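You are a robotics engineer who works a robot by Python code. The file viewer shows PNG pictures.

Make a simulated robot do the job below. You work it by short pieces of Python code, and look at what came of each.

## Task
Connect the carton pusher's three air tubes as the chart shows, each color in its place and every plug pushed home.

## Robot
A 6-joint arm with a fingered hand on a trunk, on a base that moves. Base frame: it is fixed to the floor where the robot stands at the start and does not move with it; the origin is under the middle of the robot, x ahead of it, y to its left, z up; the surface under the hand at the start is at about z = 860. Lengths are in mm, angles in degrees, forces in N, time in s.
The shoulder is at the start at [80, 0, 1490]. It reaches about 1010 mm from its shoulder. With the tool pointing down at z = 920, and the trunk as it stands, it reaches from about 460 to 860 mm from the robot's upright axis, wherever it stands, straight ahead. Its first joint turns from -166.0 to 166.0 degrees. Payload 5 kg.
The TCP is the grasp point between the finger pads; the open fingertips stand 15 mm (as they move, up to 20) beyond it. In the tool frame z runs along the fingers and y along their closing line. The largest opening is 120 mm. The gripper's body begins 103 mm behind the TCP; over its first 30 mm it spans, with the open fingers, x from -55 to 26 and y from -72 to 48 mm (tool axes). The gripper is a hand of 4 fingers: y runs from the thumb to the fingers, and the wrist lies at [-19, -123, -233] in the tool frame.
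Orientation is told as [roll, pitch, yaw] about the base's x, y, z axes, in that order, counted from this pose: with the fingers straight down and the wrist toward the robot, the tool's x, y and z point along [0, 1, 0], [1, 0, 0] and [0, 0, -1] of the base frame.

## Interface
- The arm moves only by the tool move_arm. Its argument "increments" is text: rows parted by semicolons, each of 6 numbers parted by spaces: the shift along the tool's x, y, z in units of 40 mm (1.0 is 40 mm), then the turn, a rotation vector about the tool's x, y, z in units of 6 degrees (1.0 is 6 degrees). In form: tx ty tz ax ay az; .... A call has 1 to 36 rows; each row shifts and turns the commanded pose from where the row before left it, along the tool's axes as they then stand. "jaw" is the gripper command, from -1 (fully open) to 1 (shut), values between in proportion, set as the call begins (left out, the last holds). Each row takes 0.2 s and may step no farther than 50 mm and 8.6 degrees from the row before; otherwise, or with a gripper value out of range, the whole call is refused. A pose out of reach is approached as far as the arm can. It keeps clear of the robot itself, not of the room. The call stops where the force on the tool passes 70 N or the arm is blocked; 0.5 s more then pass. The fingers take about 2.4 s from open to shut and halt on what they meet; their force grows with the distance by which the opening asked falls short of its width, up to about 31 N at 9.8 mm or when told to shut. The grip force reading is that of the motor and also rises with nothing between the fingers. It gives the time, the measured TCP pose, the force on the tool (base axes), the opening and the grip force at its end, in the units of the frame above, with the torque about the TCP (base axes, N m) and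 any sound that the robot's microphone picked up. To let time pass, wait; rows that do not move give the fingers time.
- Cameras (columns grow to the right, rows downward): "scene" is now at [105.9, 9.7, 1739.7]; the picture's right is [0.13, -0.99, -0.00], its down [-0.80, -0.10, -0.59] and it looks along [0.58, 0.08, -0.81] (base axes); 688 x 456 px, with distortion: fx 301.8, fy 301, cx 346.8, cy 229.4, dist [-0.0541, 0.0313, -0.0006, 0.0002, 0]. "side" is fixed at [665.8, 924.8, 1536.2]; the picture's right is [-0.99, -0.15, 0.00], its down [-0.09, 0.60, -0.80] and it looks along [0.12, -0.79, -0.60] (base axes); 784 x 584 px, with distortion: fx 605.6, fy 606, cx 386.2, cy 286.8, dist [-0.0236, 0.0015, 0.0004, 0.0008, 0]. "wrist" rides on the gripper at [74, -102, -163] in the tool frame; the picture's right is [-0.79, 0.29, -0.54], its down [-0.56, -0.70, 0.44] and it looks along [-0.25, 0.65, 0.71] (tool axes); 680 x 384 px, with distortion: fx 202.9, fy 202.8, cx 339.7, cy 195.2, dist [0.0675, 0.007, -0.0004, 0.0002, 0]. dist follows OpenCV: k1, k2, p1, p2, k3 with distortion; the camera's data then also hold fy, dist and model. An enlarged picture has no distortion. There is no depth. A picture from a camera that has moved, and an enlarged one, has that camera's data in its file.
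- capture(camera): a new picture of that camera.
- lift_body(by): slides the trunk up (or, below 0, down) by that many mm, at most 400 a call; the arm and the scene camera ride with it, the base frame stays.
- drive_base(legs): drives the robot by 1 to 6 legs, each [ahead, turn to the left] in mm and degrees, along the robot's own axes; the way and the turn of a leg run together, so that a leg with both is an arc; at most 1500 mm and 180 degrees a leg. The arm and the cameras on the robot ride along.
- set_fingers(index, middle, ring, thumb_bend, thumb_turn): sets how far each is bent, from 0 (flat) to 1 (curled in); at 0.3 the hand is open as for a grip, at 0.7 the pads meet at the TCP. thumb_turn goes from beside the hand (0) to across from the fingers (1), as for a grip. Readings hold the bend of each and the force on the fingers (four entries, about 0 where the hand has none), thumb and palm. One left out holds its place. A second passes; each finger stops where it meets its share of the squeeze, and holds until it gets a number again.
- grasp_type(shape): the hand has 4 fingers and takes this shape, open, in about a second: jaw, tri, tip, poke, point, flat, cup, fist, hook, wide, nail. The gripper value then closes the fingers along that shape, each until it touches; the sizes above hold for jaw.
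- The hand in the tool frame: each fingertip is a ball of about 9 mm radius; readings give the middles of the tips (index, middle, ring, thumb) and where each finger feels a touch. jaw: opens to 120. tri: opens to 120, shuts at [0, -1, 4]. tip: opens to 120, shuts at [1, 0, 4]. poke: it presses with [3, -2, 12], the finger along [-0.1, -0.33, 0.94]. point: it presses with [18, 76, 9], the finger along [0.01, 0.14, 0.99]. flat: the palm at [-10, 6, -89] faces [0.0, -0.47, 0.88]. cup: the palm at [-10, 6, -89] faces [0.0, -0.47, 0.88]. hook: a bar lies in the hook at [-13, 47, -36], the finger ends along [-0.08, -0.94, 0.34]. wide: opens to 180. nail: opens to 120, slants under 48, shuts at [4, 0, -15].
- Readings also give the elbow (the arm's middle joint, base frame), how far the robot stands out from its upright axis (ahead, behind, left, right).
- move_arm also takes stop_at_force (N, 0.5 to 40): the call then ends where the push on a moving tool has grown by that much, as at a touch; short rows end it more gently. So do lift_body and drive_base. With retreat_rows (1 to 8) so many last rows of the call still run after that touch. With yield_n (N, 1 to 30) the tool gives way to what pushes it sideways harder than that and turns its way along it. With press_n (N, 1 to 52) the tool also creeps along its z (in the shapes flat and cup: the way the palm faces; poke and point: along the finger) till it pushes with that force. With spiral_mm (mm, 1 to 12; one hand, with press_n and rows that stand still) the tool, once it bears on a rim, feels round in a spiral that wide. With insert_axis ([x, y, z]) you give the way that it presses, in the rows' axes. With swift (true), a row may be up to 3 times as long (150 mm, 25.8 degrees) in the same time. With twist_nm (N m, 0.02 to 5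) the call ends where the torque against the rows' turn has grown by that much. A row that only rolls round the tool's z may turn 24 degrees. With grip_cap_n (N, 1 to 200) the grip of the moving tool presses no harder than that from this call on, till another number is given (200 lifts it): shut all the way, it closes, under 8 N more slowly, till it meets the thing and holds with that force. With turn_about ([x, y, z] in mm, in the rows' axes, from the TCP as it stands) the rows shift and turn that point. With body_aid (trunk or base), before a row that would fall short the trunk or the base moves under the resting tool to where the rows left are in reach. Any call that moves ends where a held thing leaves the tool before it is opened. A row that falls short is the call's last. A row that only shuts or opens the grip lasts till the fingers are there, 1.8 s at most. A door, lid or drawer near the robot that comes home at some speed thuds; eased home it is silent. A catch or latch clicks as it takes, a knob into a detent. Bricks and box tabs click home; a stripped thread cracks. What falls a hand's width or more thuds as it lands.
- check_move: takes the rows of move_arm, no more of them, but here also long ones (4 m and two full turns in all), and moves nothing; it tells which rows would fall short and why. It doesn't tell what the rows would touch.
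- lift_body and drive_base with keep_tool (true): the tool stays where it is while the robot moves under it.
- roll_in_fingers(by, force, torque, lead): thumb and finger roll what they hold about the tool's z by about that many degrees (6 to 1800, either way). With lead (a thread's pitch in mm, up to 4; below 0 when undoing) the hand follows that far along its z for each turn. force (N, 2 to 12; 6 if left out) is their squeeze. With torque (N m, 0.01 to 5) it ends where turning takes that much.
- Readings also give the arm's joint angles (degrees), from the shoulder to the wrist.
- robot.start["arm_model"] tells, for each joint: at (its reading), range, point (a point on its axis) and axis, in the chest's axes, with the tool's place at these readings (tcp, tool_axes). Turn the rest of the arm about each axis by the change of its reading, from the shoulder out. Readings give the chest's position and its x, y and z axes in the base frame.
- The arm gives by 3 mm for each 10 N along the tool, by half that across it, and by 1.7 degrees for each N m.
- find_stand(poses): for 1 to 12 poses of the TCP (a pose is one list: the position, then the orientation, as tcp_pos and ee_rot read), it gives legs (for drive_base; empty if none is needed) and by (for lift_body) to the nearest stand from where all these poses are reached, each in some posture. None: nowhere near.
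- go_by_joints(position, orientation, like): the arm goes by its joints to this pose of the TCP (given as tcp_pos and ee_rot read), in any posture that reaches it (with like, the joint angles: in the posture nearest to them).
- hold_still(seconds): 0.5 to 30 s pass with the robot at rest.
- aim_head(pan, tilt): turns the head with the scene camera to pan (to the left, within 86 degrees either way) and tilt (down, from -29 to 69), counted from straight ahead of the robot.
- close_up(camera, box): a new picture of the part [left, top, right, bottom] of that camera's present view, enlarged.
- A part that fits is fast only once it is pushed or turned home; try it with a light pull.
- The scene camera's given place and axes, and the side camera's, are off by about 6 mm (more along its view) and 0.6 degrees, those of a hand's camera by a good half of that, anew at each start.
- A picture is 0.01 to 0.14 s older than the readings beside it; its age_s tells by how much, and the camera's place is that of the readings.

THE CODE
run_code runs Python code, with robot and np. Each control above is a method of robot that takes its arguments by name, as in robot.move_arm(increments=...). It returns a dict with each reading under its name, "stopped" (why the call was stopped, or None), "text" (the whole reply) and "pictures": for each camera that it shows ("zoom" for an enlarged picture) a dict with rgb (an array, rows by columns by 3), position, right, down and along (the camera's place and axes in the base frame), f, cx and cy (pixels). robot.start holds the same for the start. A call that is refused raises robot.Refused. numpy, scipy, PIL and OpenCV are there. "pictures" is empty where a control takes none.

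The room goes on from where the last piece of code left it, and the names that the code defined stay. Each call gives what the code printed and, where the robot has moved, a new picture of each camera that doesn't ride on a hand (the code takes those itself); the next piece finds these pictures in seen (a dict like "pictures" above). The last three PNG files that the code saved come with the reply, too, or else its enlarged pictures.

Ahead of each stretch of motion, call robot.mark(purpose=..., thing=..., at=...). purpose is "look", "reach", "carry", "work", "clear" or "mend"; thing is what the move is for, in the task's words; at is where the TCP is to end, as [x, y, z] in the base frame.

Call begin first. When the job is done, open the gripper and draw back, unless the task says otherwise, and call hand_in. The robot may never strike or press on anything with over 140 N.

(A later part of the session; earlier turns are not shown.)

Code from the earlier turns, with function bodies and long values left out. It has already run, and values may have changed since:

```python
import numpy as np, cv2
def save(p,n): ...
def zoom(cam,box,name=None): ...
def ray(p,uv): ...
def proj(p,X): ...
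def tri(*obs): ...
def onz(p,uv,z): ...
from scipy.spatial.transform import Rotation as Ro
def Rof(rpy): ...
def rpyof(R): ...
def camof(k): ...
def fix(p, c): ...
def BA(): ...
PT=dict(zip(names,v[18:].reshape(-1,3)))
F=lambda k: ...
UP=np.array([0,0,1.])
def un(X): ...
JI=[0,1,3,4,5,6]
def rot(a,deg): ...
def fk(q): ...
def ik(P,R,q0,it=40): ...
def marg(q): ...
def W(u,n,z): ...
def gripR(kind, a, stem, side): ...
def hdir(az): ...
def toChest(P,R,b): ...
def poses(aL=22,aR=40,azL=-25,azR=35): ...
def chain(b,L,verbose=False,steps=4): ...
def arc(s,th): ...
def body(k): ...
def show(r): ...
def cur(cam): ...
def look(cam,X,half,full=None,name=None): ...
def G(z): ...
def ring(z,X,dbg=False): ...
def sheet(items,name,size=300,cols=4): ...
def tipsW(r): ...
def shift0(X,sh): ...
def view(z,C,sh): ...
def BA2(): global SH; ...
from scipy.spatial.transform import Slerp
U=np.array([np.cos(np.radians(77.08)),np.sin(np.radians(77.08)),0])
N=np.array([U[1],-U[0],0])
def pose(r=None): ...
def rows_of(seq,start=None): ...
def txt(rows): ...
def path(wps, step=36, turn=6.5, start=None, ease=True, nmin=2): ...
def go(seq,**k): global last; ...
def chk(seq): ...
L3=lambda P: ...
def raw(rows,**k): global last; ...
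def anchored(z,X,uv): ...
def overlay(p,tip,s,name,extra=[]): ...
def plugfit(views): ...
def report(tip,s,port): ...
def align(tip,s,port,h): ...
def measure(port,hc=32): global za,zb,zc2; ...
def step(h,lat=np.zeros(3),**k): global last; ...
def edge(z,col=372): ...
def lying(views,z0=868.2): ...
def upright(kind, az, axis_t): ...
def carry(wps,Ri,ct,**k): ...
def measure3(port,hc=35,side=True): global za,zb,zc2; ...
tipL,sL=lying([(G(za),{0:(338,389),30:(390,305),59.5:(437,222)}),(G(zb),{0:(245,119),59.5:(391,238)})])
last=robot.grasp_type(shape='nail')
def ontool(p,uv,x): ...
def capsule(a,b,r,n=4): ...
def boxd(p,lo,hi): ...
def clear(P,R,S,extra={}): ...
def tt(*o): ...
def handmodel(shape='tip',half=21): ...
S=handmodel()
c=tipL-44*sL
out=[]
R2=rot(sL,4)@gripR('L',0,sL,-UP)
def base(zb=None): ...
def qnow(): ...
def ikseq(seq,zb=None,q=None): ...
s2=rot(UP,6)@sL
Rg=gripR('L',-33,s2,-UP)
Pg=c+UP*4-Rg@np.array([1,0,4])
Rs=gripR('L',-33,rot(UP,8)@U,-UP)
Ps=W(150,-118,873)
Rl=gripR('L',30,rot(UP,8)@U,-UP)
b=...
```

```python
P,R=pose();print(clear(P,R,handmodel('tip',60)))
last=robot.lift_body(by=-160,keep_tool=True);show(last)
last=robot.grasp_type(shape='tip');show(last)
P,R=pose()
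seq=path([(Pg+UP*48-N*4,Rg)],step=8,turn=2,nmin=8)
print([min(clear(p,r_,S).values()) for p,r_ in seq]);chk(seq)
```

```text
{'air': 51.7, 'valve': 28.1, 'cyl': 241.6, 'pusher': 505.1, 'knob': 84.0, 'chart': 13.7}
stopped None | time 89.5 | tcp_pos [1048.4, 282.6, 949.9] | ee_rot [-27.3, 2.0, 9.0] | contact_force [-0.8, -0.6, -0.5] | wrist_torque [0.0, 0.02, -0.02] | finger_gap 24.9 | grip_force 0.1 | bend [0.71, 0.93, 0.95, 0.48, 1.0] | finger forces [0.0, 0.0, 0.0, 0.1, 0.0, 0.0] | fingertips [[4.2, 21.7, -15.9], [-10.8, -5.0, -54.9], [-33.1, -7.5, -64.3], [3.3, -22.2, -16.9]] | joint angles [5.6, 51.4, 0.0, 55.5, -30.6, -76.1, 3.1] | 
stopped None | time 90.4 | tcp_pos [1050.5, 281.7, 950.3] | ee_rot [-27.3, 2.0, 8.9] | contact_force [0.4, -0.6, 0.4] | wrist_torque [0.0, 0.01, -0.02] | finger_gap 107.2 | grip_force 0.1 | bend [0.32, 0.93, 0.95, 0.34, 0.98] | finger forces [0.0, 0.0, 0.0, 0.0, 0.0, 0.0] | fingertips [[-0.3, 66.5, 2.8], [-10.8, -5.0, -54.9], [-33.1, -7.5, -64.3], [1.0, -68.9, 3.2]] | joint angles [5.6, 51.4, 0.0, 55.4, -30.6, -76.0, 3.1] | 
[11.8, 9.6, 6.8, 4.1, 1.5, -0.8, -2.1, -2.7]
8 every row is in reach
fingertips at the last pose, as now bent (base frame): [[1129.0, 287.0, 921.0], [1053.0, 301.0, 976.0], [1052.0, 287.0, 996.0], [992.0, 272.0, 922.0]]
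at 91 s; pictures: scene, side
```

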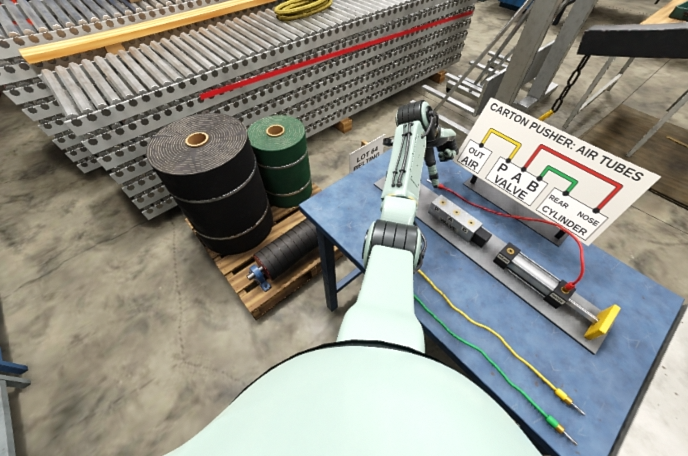

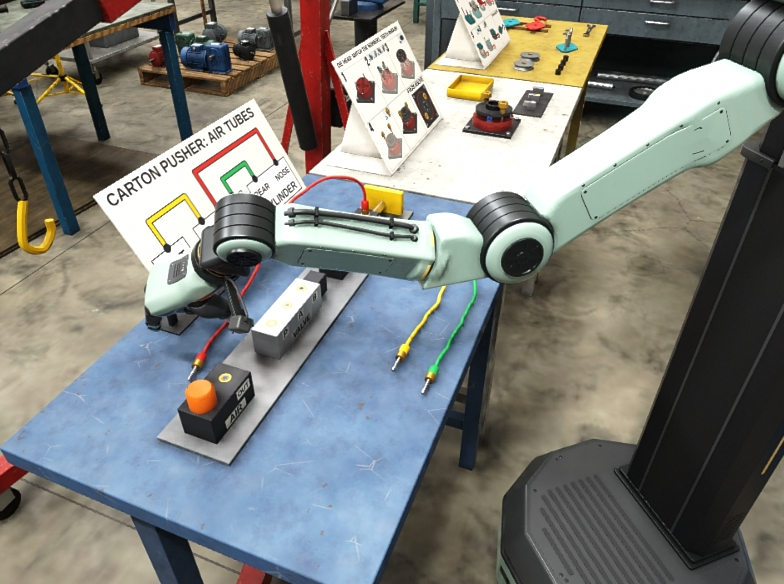

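```python
for h in(70,60,50,40,30,22,15,8,0):
    o=[]
    for du in(0,4,8,12,16,20):
        for dn_ in(0,-3,-6,-10,-14):
            if h<25 and dn_<-3: continue
            cl=clear(Pg+UP*h+U*du+N*dn_,Rg,S);o.append((min(10,min(cl.values()))-.02*(du-dn_),du,dn_,cl['air'],cl['chart']))
    print(h,max(o),clear(Pg+UP*h,Rg,S)['chart'])
```

```text
70 (9.8, 0, -10, 44.0, 11.0) 2.9
60 (9.7, 12, -3, 34.4, 10.0) -1.1
50 (9.68, 16, 0, 28.9, 11.4) -4.0
40 (9.68, 16, 0, 22.4, 11.2) -4.8
30 (9.68, 16, 0, 15.4, 11.1) -4.7
22 (8.379999999999999, 16, 0, 8.7, 12.1) -2.3
15 (5.74, 8, 0, 5.9, 8.2) 3.1
8 (6.5, 0, 0, 7.8, 6.5) 6.5
0 (5.3, 0, 0, 5.3, 10.1) 10.1
at 91 s; pictures: none, as the robot has not moved
```

```python
seq=path([(Pg+UP*52+U*15-N*3,Rg),(Pg+UP*32+U*15,Rg),(Pg+UP*20+U*10,Rg)],step=7,turn=2)
print([min(clear(p,r_,S).values()) for p,r_ in seq])
go(seq,jaw=0.56,stop_at_force=3)
zb=look('wrist',c,57,name='b.png');zc2=look('scene',c+UP*40,45,name='c.png');za=look('side',c+UP*30,80,name='a.png')
for z in(za,zb,zc2): print([proj(G(z),t) for t in (tipsW(last)[0],tipsW(last)[3],tipL,tipL-59.5*sL)])
```

```text
[11.7, 10.1, 9.4, 10.0, 10.9, 11.1, 10.5, 10.4, 10.2, 8.8, 7.5, 7.1]
err [-2.28  1.25 -1.4 ] [-0.01  0.1   0.01]
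stopped None | time 96.3 | tcp_pos [1066.3, 290.4, 894.7] | ee_rot [-33.0, 0.1, 6.8] | contact_force [1.0, 0.2, 0.2] | wrist_torque [-0.02, 0.01, -0.01] | finger_gap 25.5 | grip_force 0.0 | bend [0.6, 0.93, 0.95, 0.61, 1.0] | finger forces [0.0, 0.1, 0.0, 0.1, 0.0, 0.1] | fingertips [[1.0, 22.4, 5.4], [-11.0, -3.8, -55.0], [-32.5, -7.9, -65.1], [-0.2, -23.0, 2.7]] | joint angles [3.5, 57.0, 0.0, 32.5, -41.9, -63.6, 16.9] | 
["joints allow a turn about the tool's z of: [10.0, -40.0]"]
[array([316.96, 332.22]), array([454.76, 330.12]), array([357.24, 456.26]), array([428.81, 328.61])]
[array([462.38,  56.98]), array([393.16, 287.2 ]), array([235.04,  21.19]), array([373.44, 248.77])]
[array([324.23, 218.12]), array([291.1 , 276.88]), array([227.29, 253.71]), array([349.5 , 308.07])]
at 96 s; pictures: scene, side, b.png, c.png, a.png
```

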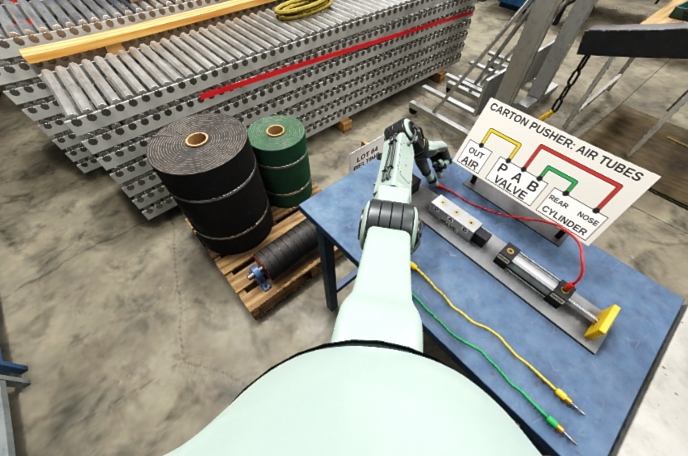

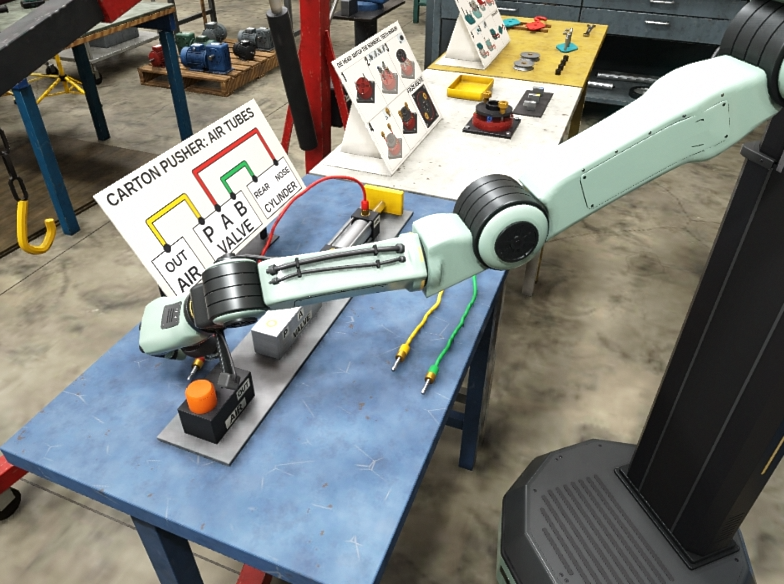

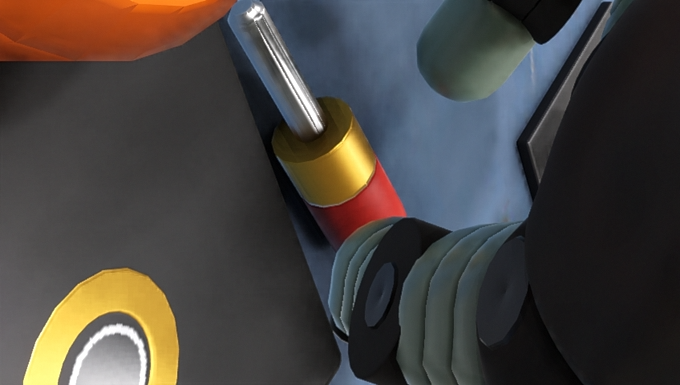

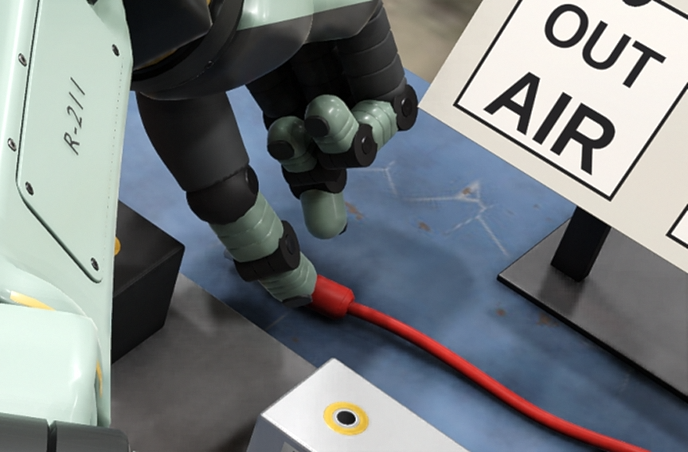

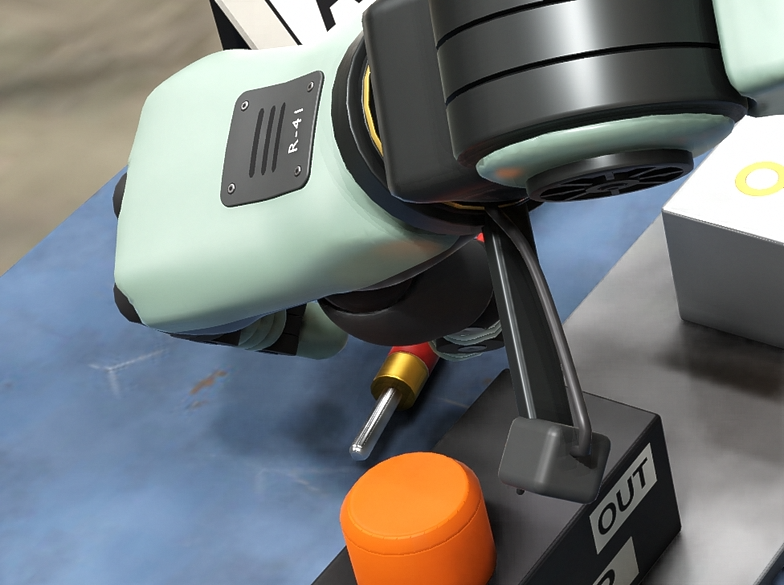

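```python
Pg2=Pg+Rg[:,1]*0.8
go([(Pg2+UP*h+U*du,Rg) for h,du in[(15,7),(11,4),(7,1),(4,0),(2.5,0),(1.2,0),(0,0),(-1,0),(-2,0),(-3,0),(-4,0),(-5,0)]],stop_at_force=3)
print([t for t in tipsW(last)])
P,R=pose();dn=[float(x) for x in (R.T@-UP)]
if P[2]<880:
    raw([np.zeros(6)]*5,jaw=1,press_n=9,insert_axis=dn)
    print([t for t in tipsW(last)])
zb=look('wrist',c,57,name='b.png');zc2=look('scene',c+UP*20,30,name='c.png')
```

```text
err [-1.94 -0.29  4.8 ] [-0.01  0.1   0.01]
stopped stopped in row 12: the force on the tool changed by as much as was asked; the commanded pose now lies on the row's line, as far along as the tool got | time 99.2 | tcp_pos [1065.2, 279.2, 875.9] | ee_rot [-33.0, 0.1, 6.8] | contact_force [-0.1, 0.2, 0.0] | wrist_torque [0.02, -0.04, -0.02] | finger_gap 29.3 | grip_force 0.1 | bend [0.61, 0.93, 0.95, 0.6, 1.0] | finger forces [0.3, 0.0, 0.0, 0.0, 0.0, 0.0] | fingertips [[1.0, 22.4, 5.4], [-11.0, -3.8, -55.0], [-32.5, -7.9, -65.1], [-0.2, -23.0, 2.7]] | joint angles [4.3, 56.1, 0.0, 31.2, -42.4, -61.4, 17.9] | 
["joints allow a turn about the tool's z of: [10.0, -40.0]", "stopped in row 12: the force on the tool changed by as much as was asked; the commanded pose now lies on the row's line, as far along as the tool got"]
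[array([1087.68,  279.76,  870.79]), array([1059.06,  299.34,  928.02]), array([1056.51,  286.42,  948.21]), array([1042.55,  274.85,  873.78])]
stopped None | time 101.8 | tcp_pos [1066.9, 279.7, 876.0] | ee_rot [-33.0, -0.3, 6.8] | contact_force [0.0, 0.2, 10.1] | wrist_torque [-0.02, 0.01, 0.01] | finger_gap 5.7 | grip_force 31.3 | bend [0.69, 1.0, 1.0, 0.66, 1.0] | finger forces [30.2, 0.0, 0.0, 0.0, 29.0, 0.1] | fingertips [[2.4, 9.9, 5.0], [-10.8, -2.2, -68.3], [-32.4, -6.3, -78.0], [-2.4, -13.1, 2.3]] | joint angles [4.2, 56.8, 0.0, 29.4, -43.0, -60.5, 18.9] | 
['mean force: [0.18, 0.2, 8.52]', 'touch: [[3.2, 4.9, 6.3], -, -, [0.3, -7.4, 4.3]]', "joints allow a turn about the tool's z of: [10.0, -30.0]"]
[array([1076.84,  280.17,  870.55]), array([1061.06,  307.34,  939.15]), array([1058.4 ,  294.1 ,  959.03]), array([1054.28,  274.91,  875.31])]
at 102 s; pictures: scene, side, b.png, c.png
```

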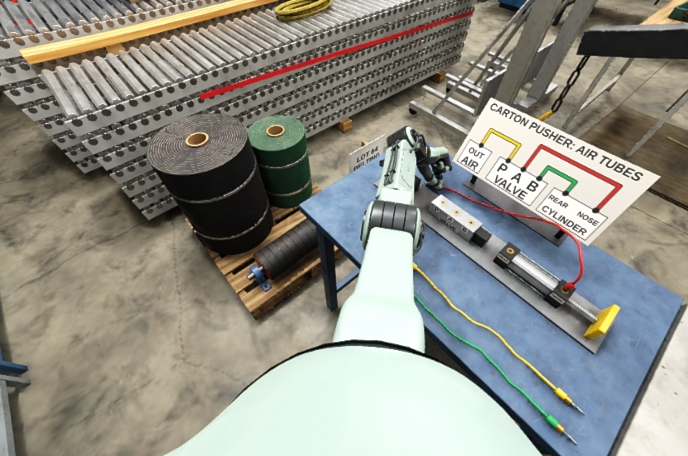

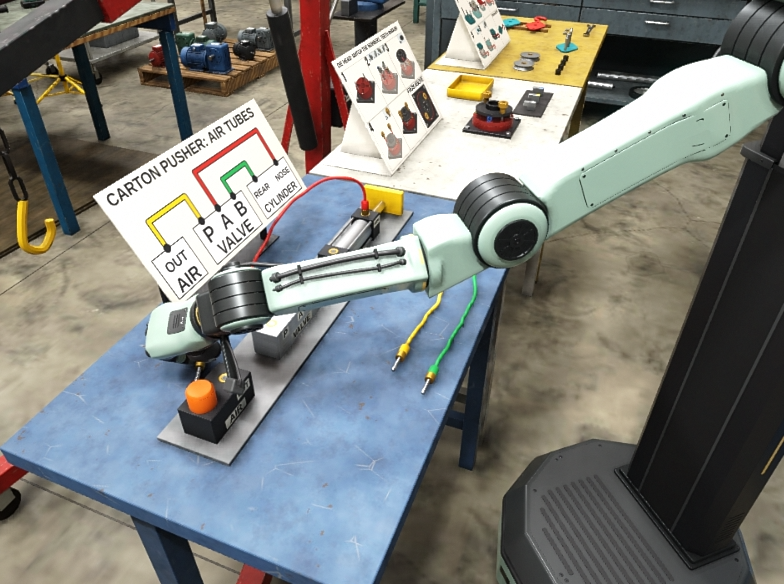

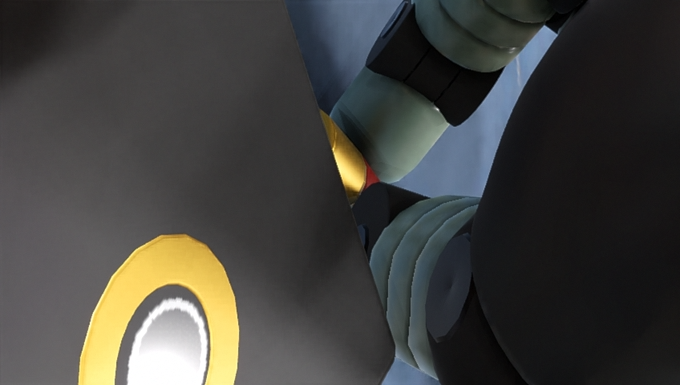

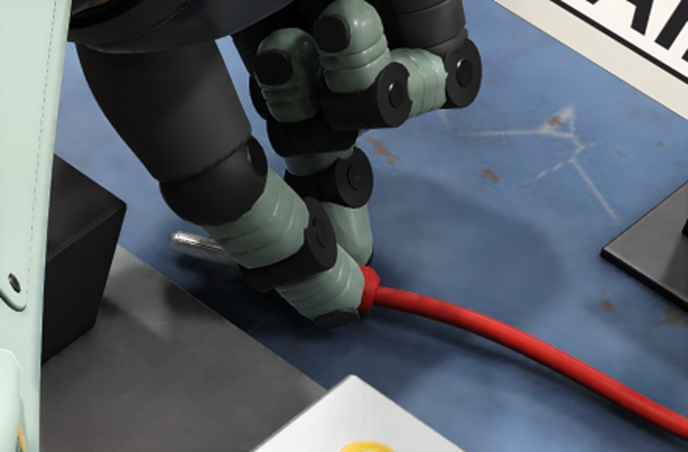

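```python
P,R=pose();Pc=P-UP*4
seq=[(P+UP*h+U*du+N*dn_,R) for h,du,dn_ in[(0,0,0),(4,0,0),(10,3,0),(19,9,-1),(30,13,-3),(43,13,-7),(55,10,-13),(63,6,-18)]]
print([min(clear(p,r_,handmodel('tip',13)).values()) for p,r_ in seq])
raw(rows_of(seq,(Pc,R)))
P,R=pose();cc=P+R@np.array([4,0,8])
zb=look('wrist',cc,57,name='b.png');zc2=look('scene',cc,30,name='c.png')
```

```text
[8.9, 8.2, 9.0, 6.9, 8.5, 9.4, 12.5, 16.7]
stopped stopped in row 6: the held thing left the tool; the commanded pose is now the measured one | time 103.2 | tcp_pos [1068.8, 287.0, 893.6] | ee_rot [-33.0, 0.2, 6.8] | contact_force [-0.2, -0.4, -0.5] | wrist_torque [-0.03, 0.01, 0.0] | finger_gap 0.0 | grip_force 24.8 | bend [0.7, 0.93, 0.96, 0.7, 1.0] | finger forces [0.0, 0.1, 0.0, 0.1, 0.0, 0.0] | fingertips [[4.1, 5.0, 4.0], [-11.5, -4.0, -55.8], [-33.5, -7.5, -67.4], [-0.7, -7.6, 3.0]] | joint angles [3.7, 56.5, 0.0, 33.4, -41.7, -63.7, 16.5] | 
["joints allow a turn about the tool's z of: [10.0, -40.0]", 'stopped in row 6: the held thing left the tool; the commanded pose is now the measured one']
at 103 s; pictures: scene, side, b.png, c.png
```

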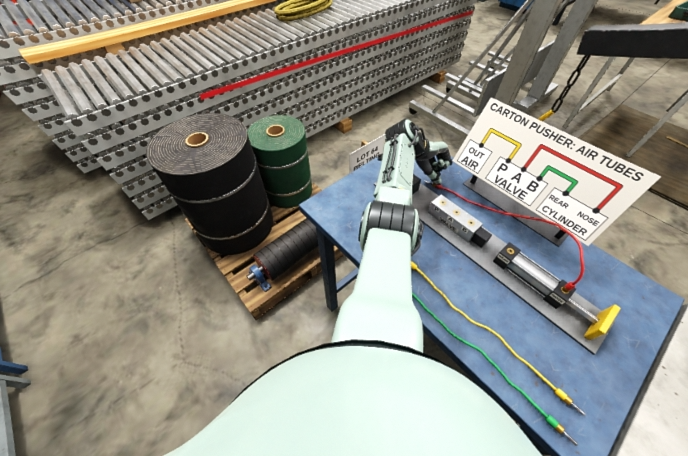

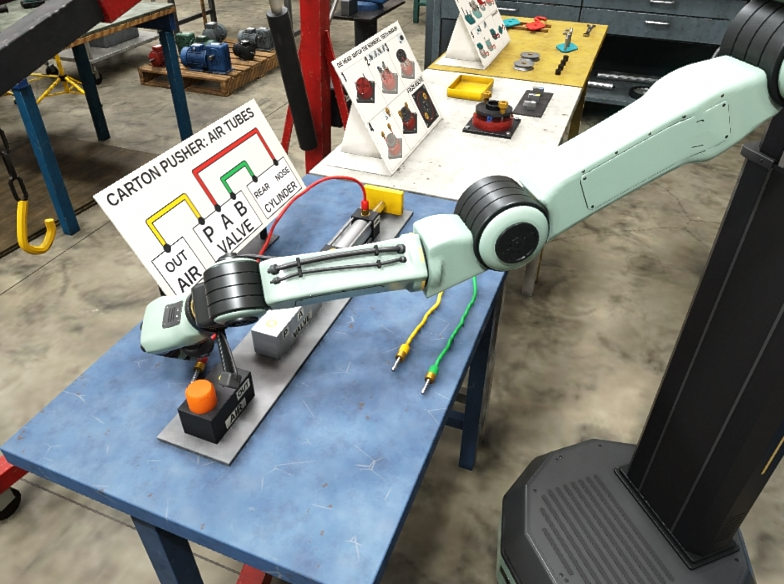

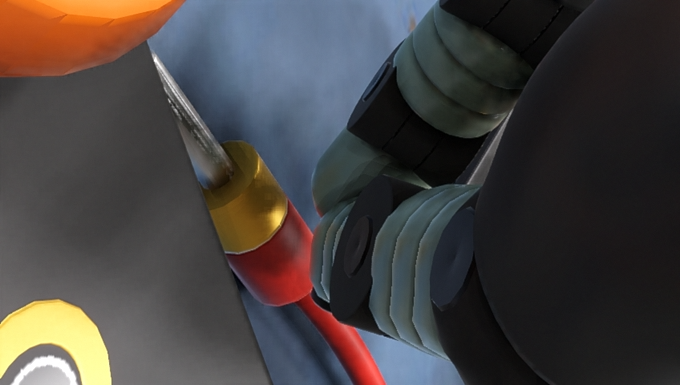

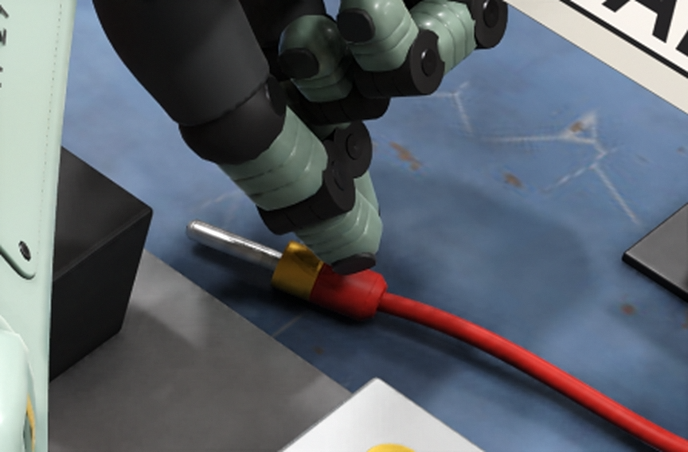

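```python
za=look('side',c+U*15,36,name='a.png')
print(proj(G(za),tipL))
t2,s3=lying([(G(zc2),{0:(189,229),59.5:(383,300)})]);print(un(t2),s3@U,s3@N,proj(G(za),t2),proj(G(zb),t2),proj(G(zb),t2-59.5*s3))
```

```text
[334.01 436.24]
res [ 0.4  0.2 -0.4 -0.2]
[169.39  76.46 868.2 ] 0.9424614515615116 -0.334314840114178 [371.78 466.34] [128.98  65.87] [290.33 274.89]
at 103 s; pictures: a.png
```

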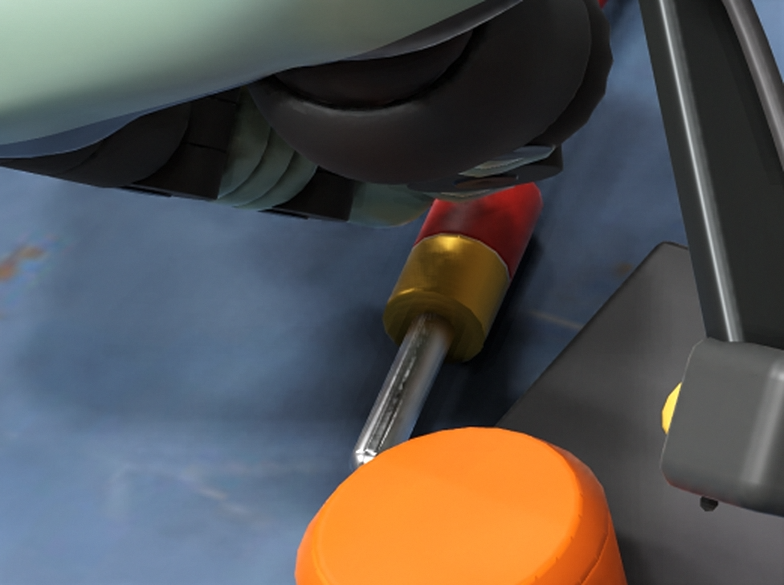

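```python
tipL,sL=lying([(G(zc2),{0:(189,229),59.5:(383,300)}),(G(za),{0:(366,464),30:(438,318)})]);print(un(tipL),sL@U,sL@N)
c=tipL-44*sL
best=[]
for a in(-30,-33,-36,-39):
  for dy in(3,6,9):
    s2=rot(UP,dy)@sL;Rg=rot(s2,-1.5)@gripR('L',a,s2,-UP);Pg=c+UP*4-Rg@np.array([.5,-.3,4]);cl=clear(Pg,Rg,S);print(a,dy,cl['air'],cl['chart'],clear(Pg+UP*12,Rg,S)['chart'])
```

```text
res [ 0.6  0.  -0.5  0.2  0.5  0.3 -0.6 -0.2]
[169.45  76.82 868.2 ] 0.9475189756910936 -0.3196995319128586
-30 3 2.2 10.9 6.5
-30 6 2.8 12.3 7.4
-30 9 3.9 13.6 8.3
-33 3 -0.8 14.5 8.1
-33 6 -0.6 15.9 9.1
-33 9 0.2 17.2 10.1
-36 3 -3.6 18.2 10.1
-36 6 -4.0 19.6 11.2
-36 9 -3.5 20.9 12.4
-39 3 -6.0 21.4 12.6
-39 6 -7.0 22.3 13.8
-39 9 -7.1 23.2 15.0
at 103 s; pictures: none, as the robot has not moved
```

```python
s2=rot(UP,6)@sL;Rg=rot(s2,-1.5)@gripR('L',-30,s2,-UP);Pg=c+UP*4-Rg@np.array([.5,-.3,4])
robot.mark(purpose='mend',thing="red tube's left plug, behind the plate",at=L3(Pg))
P,R=pose();sl=Slerp([0,1],Ro.from_matrix([R,Rg]))
seq=[(P+(Pg+UP*17+U*5-P)*f,sl(f).as_matrix()) for f in(.2,.5,.8,1)]+[(Pg+UP*h+U*du,Rg) for h,du in[(13,3),(9,1),(5,0),(3,0),(1.5,0),(0.5,0),(-.5,0),(-1.3,0),(-2.1,0),(-3,0),(-4,0),(-5,0)]]
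go(seq,stop_at_force=2.5,jaw=0.56)
print([t for t in tipsW(last)])
zc2=look('scene',c+UP*20,30,name='c.png')
```

```text
err [-0.59 -1.11  5.28] [-0.14  0.18 -0.23]
stopped stopped in row 13: the force on the tool changed by as much as was asked; the commanded pose now lies on the row's line, as far along as the tool got | time 106.5 | tcp_pos [1062.2, 283.5, 876.2] | ee_rot [-30.1, -1.3, 11.5] | contact_force [3.0, -1.5, 0.2] | wrist_torque [0.0, -0.01, 0.05] | finger_gap 28.4 | grip_force 0.0 | bend [0.61, 0.93, 0.95, 0.61, 1.0] | finger forces [0.0, 0.0, 0.0, 0.1, 3.2, 0.0] | fingertips [[0.7, 22.7, 3.4], [-11.5, -4.0, -55.8], [-32.8, -7.7, -64.4], [1.2, -21.8, 4.1]] | joint angles [5.2, 49.3, 0.0, 45.3, -35.7, -61.9, 9.3] | 
['touch: [-, -, -, [4.2, -31.2, 9.4]]', "joints allow a turn about the tool's z of: [30.0, -50.0]", "stopped in row 13: the force on the tool changed by as much as was asked; the commanded pose now lies on the row's line, as far along as the tool got"]
[array([1084.73,  286.96,  873.42]), array([1053.48,  300.13,  930.14]), array([1052.27,  285.48,  948.17]), array([1041.14,  278.18,  871.56])]
at 106 s; pictures: scene, side, c.png
```

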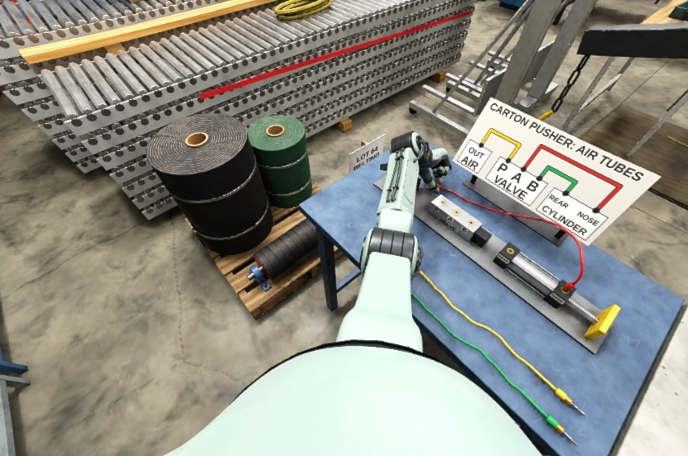

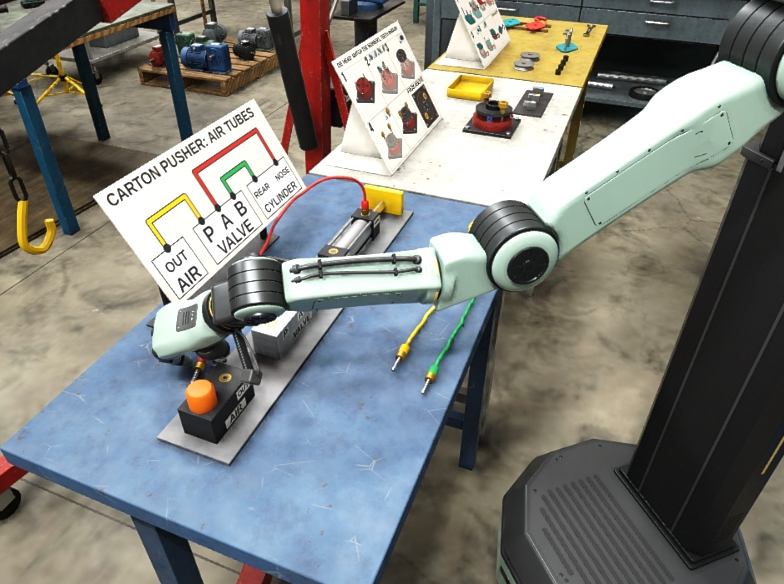

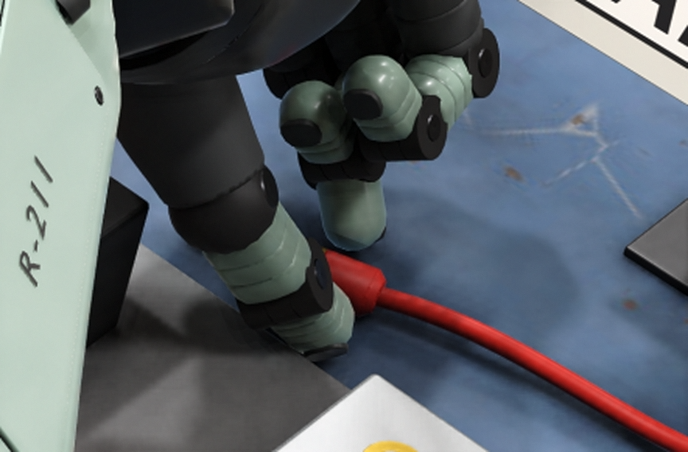

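```python
P,R=pose()
raw(rows_of([(P+N*1.0,R)]*2),jaw=0.655)
P,R=pose();dn=[float(x) for x in (R.T@-UP)]
raw([np.zeros(6)]*5,press_n=3,insert_axis=dn)
print([t for t in tipsW(last)])
raw([np.zeros(6)]*4,jaw=1,grip_cap_n=6,press_n=3,insert_axis=dn)
print([t for t in tipsW(last)])
zc2=look('scene',c+UP*20,30,name='c.png')
```

```text
stopped None | time 107.9 | tcp_pos [1062.6, 284.2, 877.0] | ee_rot [-30.1, -1.3, 11.5] | contact_force [0.0, -0.3, 0.2] | wrist_torque [0.0, 0.01, 0.0] | finger_gap 18.0 | grip_force 1.9 | bend [0.66, 0.99, 1.0, 0.65, 1.0] | finger forces [0.2, 0.1, 0.1, 0.0, 0.4, 0.0] | fingertips [[2.2, 15.8, 3.8], [-11.3, -2.4, -66.8], [-33.0, -7.1, -74.5], [1.1, -15.1, 3.2]] | joint angles [5.1, 49.5, 0.0, 44.9, -35.8, -61.8, 9.5] | 
['touch: [-, -, -, [1.8, -5.5, 5.4]]', "joints allow a turn about the tool's z of: [30.0, -50.0]"]
stopped stopped in row 3: the held thing left the tool; the commanded pose is now the measured one | time 108.8 | tcp_pos [1063.4, 283.6, 876.9] | ee_rot [-30.1, -1.3, 11.5] | contact_force [0.4, -0.5, 1.3] | wrist_torque [-0.03, 0.02, -0.01] | finger_gap 20.2 | grip_force 0.0 | bend [0.62, 0.93, 0.95, 0.63, 1.0] | finger forces [0.1, 0.1, 0.0, 0.0, 0.9, 0.0] | fingertips [[1.1, 19.8, 4.9], [-10.9, -5.0, -56.5], [-32.5, -9.4, -64.6], [-0.8, -21.1, 3.2]] | joint angles [5.1, 49.6, 0.0, 44.6, -35.9, -61.6, 9.6] | 
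['mean force: [0.26, -0.37, 0.19]', 'touch: [-, -, -, [4.0, -25.3, 15.3]]', "joints allow a turn about the tool's z of: [30.0, -50.0]", 'stopped in row 3: the held thing left the tool; the commanded pose is now the measured one']
[array([1083.2 ,  286.09,  872.56]), array([1053.52,  300.88,  931.12]), array([1051.73,  285.59,  948.86]), array([1043.24,  277.15,  874.05])]
stopped None | time 110.7 | tcp_pos [1063.0, 283.6, 877.1] | ee_rot [-30.1, -1.5, 11.5] | contact_force [0.8, -0.2, 3.8] | wrist_torque [-0.01, -0.04, -0.02] | finger_gap 9.1 | grip_force 5.7 | bend [0.66, 1.0, 1.0, 0.66, 1.0] | finger forces [7.2, 0.1, 0.0, 0.1, 4.6, 0.1] | fingertips [[2.0, 12.7, 5.3], [-11.4, -3.7, -67.3], [-33.8, -7.0, -76.4], [0.0, -15.7, 3.7]] | joint angles [5.1, 49.4, 0.0, 45.0, -35.9, -61.6, 9.6] | 
['mean force: [0.7, -0.15, 3.09]', 'touch: [[3.8, 8.8, 9.3], -, -, [1.3, -7.5, 6.3]]', "joints allow a turn about the tool's z of: [20.0, -40.0]"]
[array([1075.77,  285.25,  871.85]), array([1052.97,  305.94,  940.92]), array([1052.2 ,  290.66,  959.94]), array([1048.07,  278.67,  873.49])]
at 111 s; pictures: scene, side, c.png
```

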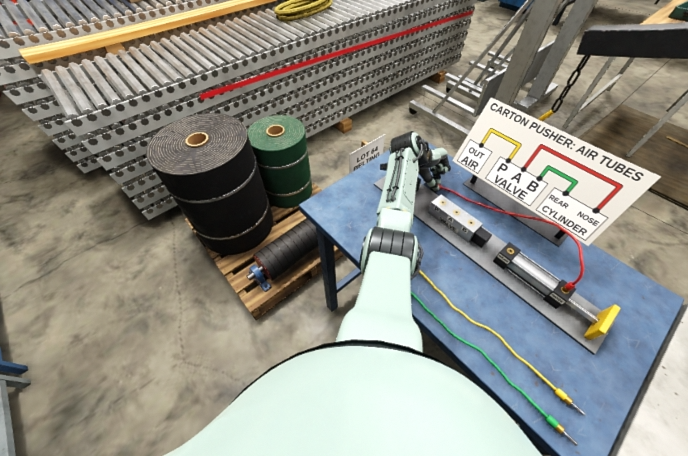

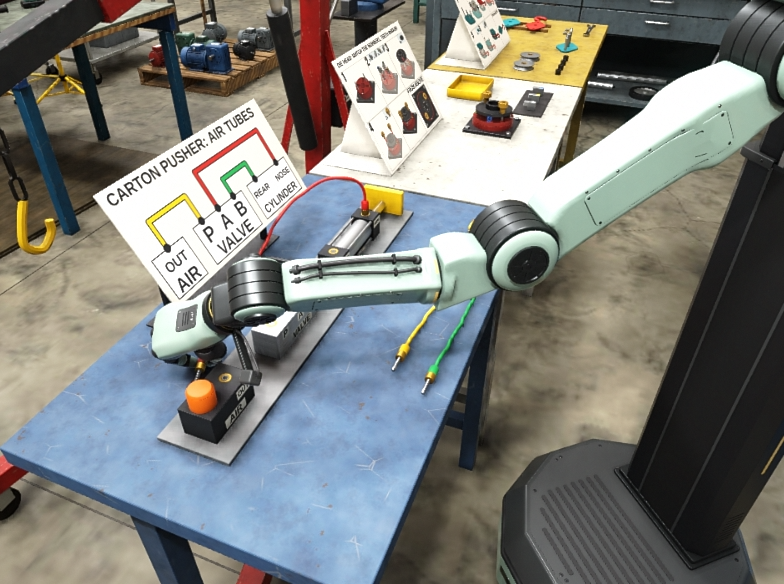

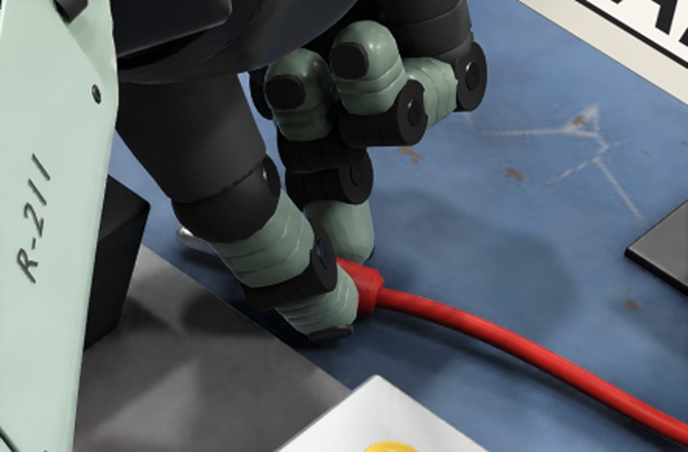

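```python
P,R=pose();Pc=P-UP*1.5
seq=[(P+UP*h+U*du+N*dn_,R) for h,du,dn_ in[(1,0,0),(4,0,0),(9,1,0),(16,4,0),(24,7,-1),(33,8,-3)]]
print([min(clear(p,r_,handmodel('tip',14)).values()) for p,r_ in seq])
raw(rows_of(seq,(Pc,R)))
P,R=pose();cc=P+R@np.array([4,0,8])
zb=look('wrist',cc,57,name='b.png');zc2=look('scene',cc,30,name='c.png')
```

```text
[6.6, 8.6, 8.7, 5.6, 5.2, 5.9]
stopped None | time 112.3 | tcp_pos [1061.4, 293.9, 909.9] | ee_rot [-30.1, -1.4, 11.6] | contact_force [0.7, 0.8, 1.0] | wrist_torque [-0.01, 0.03, 0.01] | finger_gap 10.7 | grip_force 2.4 | bend [0.66, 0.97, 0.99, 0.66, 1.0] | finger forces [2.5, 0.0, 0.0, 0.1, 2.4, 0.0] | fingertips [[2.5, 13.3, 5.0], [-11.2, -3.7, -62.2], [-33.4, -7.2, -72.2], [-0.2, -15.6, 2.9]] | joint angles [4.4, 50.1, 0.0, 49.3, -34.8, -66.2, 6.9] | 
['touch: [[3.4, 5.5, 6.1], -, -, [2.2, -8.1, 6.1]]', "joints allow a turn about the tool's z of: [30.0, -50.0]"]
at 112 s; pictures: scene, side, b.png, c.png
```

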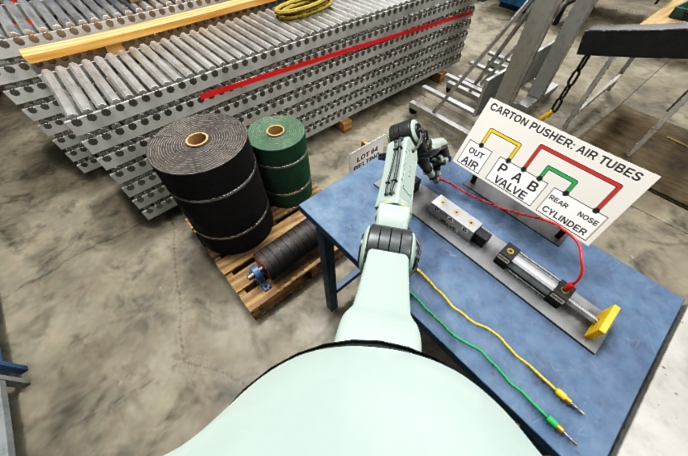

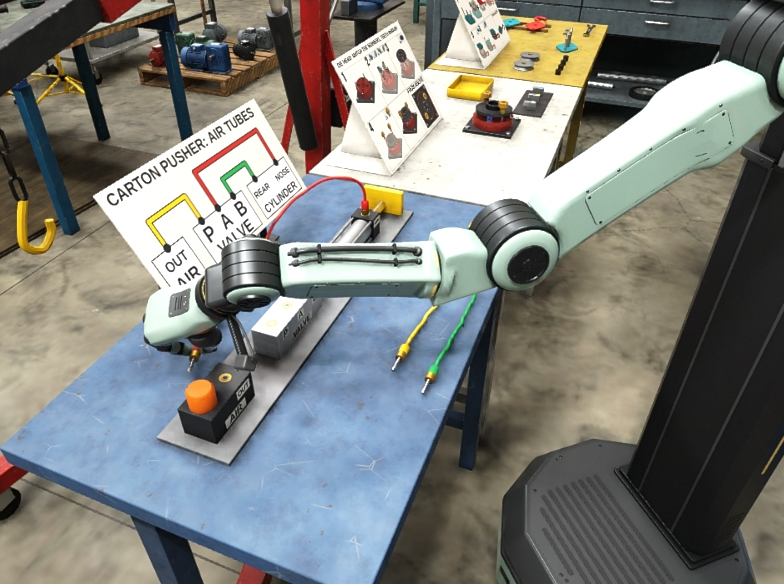

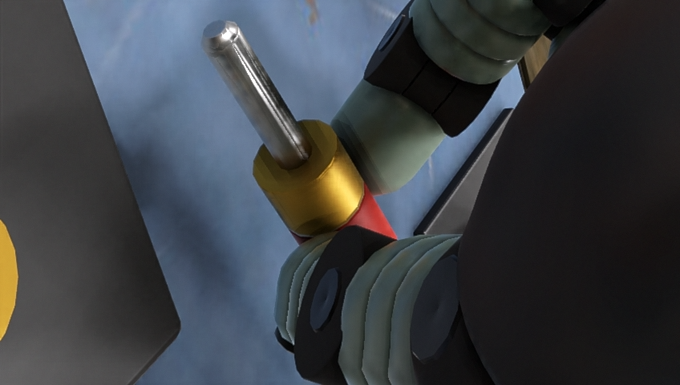

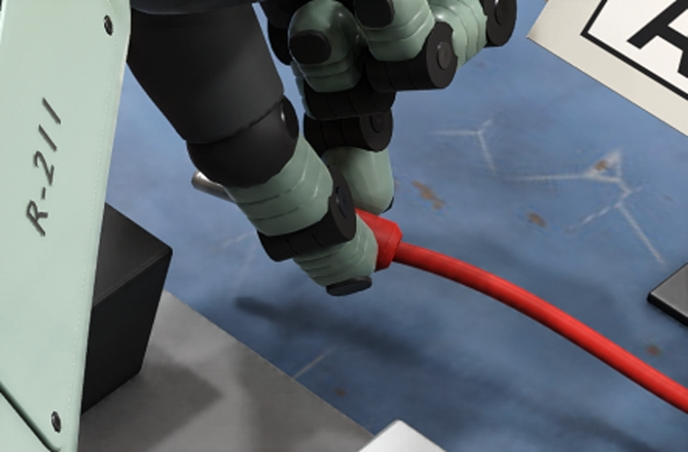

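```python
P,R=pose()
raw(rows_of([(P+UP*h+N*dn_,R) for h,dn_ in[(4,-2),(10,-6),(17,-11),(24,-17)]]),grip_cap_n=20)
P,R=pose();cc=P+R@np.array([4,0,8])
zb=look('wrist',cc,57,name='b.png');print(un(P))
```

```text
stopped None | time 113.4 | tcp_pos [1045.1, 297.0, 932.9] | ee_rot [-29.9, -1.5, 11.5] | contact_force [0.6, -0.2, -1.0] | wrist_torque [0.02, 0.01, -0.04] | finger_gap 6.1 | grip_force 8.5 | bend [0.66, 1.0, 1.0, 0.67, 1.0] | finger forces [7.2, 0.0, 0.0, 0.0, 7.6, 0.1] | fingertips [[2.0, 12.1, 4.4], [-11.4, -2.0, -67.6], [-33.1, -4.9, -77.0], [0.3, -14.6, 4.1]] | joint angles [3.6, 47.7, 0.0, 57.8, -33.9, -71.7, 4.0] | 
['touch: [[4.4, 5.6, 6.5], -, -, [2.5, -8.3, 6.2]]', "joints allow a turn about the tool's z of: [40.0, -60.0]"]
[137.39  70.4  932.9 ]
at 113 s; pictures: scene, side, b.png
```

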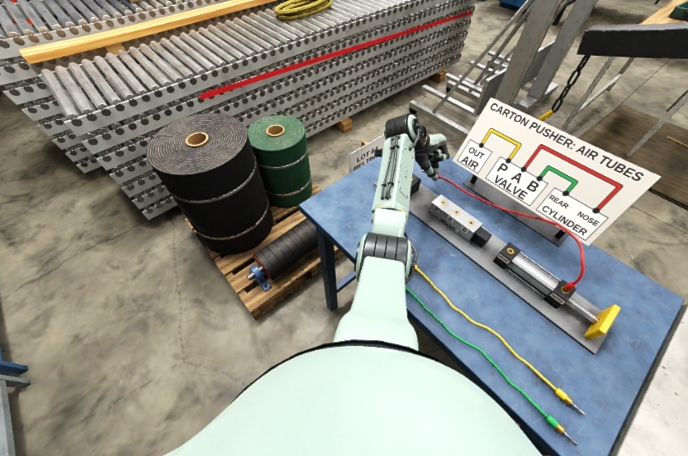

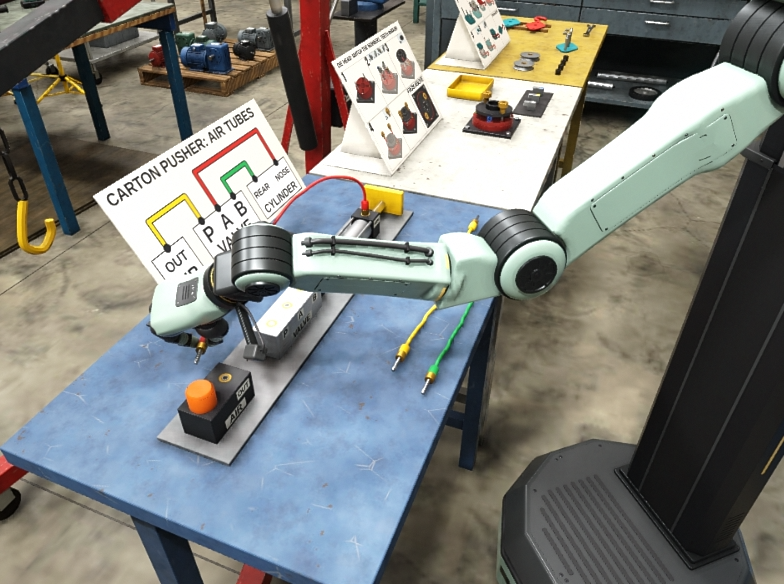

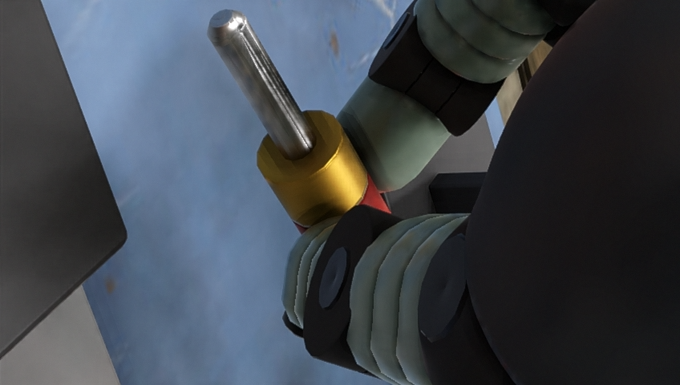

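```python
P,R=pose()
robot.mark(purpose='mend',thing="red tube's left plug, out to free table",at=L3(W(135,-128,877)))
seq=path([(W(130,45,962),R),(W(122,-25,968),R),(W(128,-105,938),R),(W(135,-128,895),R)],step=18)
print([min(clear(p,r_,handmodel('tip',14)).values()) for p,r_ in seq]);chk(seq)
go(seq)
P,R=pose();cc=P+R@np.array([4,0,8])
zb=look('wrist',cc,57,name='b.png');zc2=look('scene',cc,80,name='c.png')
```

```text
[26.7, 35.2, 40.7, 41.1, 39.8, 41.8, 42.9, 42.5, 41.6, 45.0, 49.1, 54.6, 59.7, 62.3, 62.2, 62.6]
16 every row is in reach
fingertips at the last pose, as now bent (base frame): [[863.0, 340.0, 890.0], [842.0, 362.0, 960.0], [842.0, 347.0, 978.0], [837.0, 334.0, 892.0]]
err [101.71 -35.63  72.5 ] [-0.08 -0.12  0.1 ]
stopped stopped in row 9: the held thing left the tool; the commanded pose is now the measured one | time 115.5 | tcp_pos [952.9, 303.4, 967.5] | ee_rot [-30.0, -1.6, 11.6] | contact_force [-0.4, 0.4, -0.1] | wrist_torque [-0.06, 0.0, 0.0] | finger_gap 0.0 | grip_force 9.4 | bend [0.72, 0.93, 0.95, 0.72, 1.0] | finger forces [0.0, 0.0, 0.0, 0.1, 0.0, 0.0] | fingertips [[4.2, -0.2, 3.2], [-12.4, -4.6, -56.3], [-33.4, -9.3, -66.9], [-8.2, -0.3, -1.9]] | joint angles [-0.9, 36.8, 0.0, 85.1, -34.6, -87.3, -1.9] | 
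["joints allow a turn about the tool's z of: [80.0, -100.0]", 'stopped in row 9: the held thing left the tool; the commanded pose is now the measured one']
at 116 s; pictures: scene, side, b.png, c.png
```

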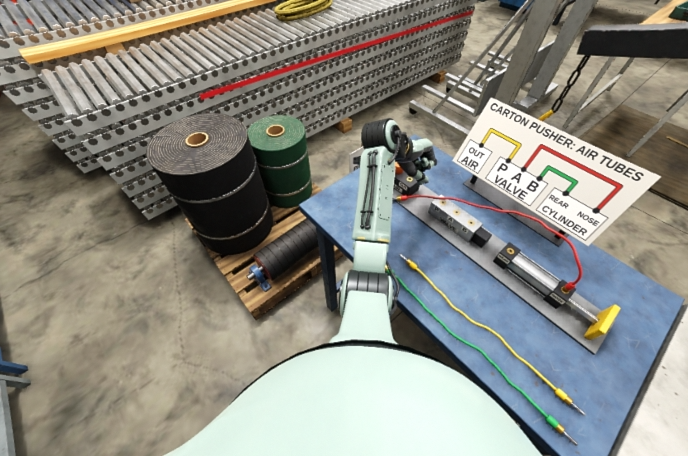

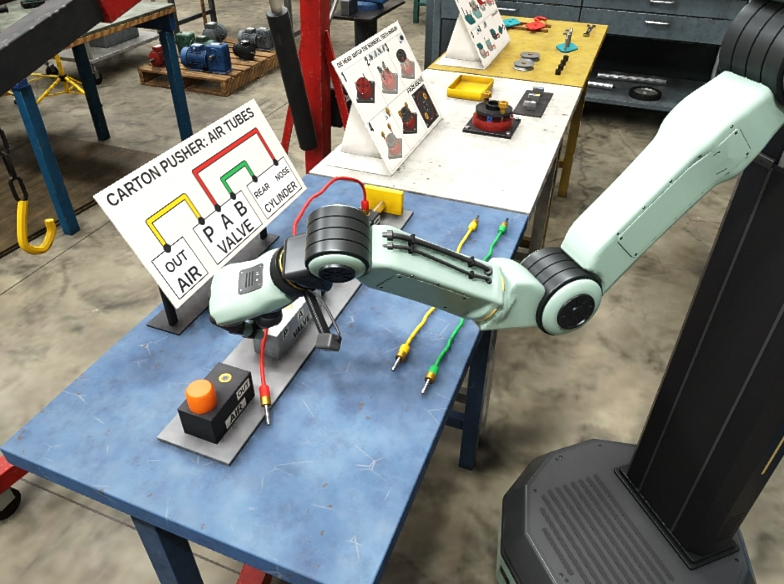

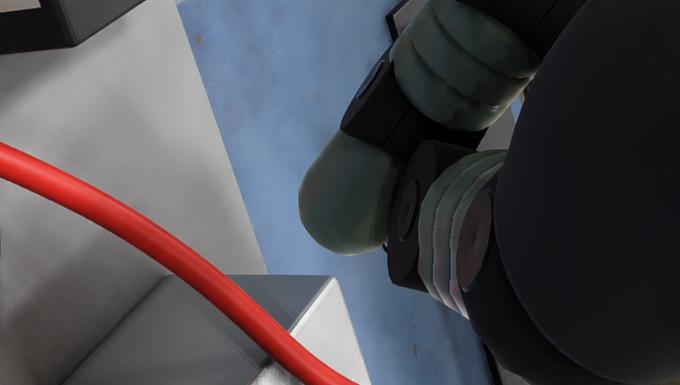

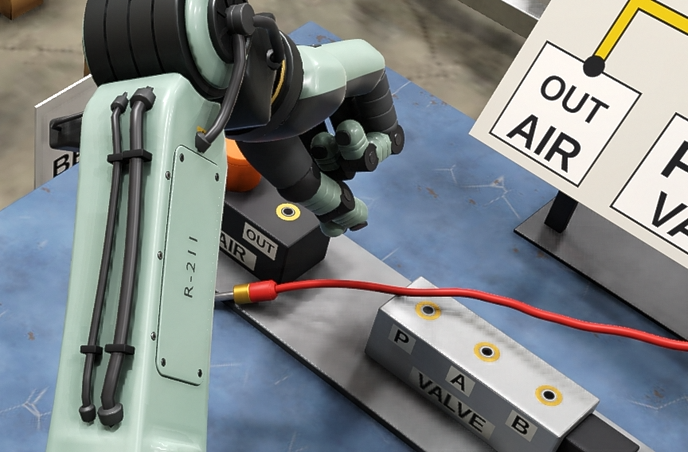

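```python
X=onz(fix(cur('side'),'side'),(266,405),875);print(un(X))
za=look('side',X,40,name='a.png');zb=look('wrist',X,80,name='b.png');zc2=look('scene',X+N*10,28,name='c.png')
```

```text
[170.42 -55.73 875.  ]
at 116 s; pictures: a.png, b.png, c.png
```

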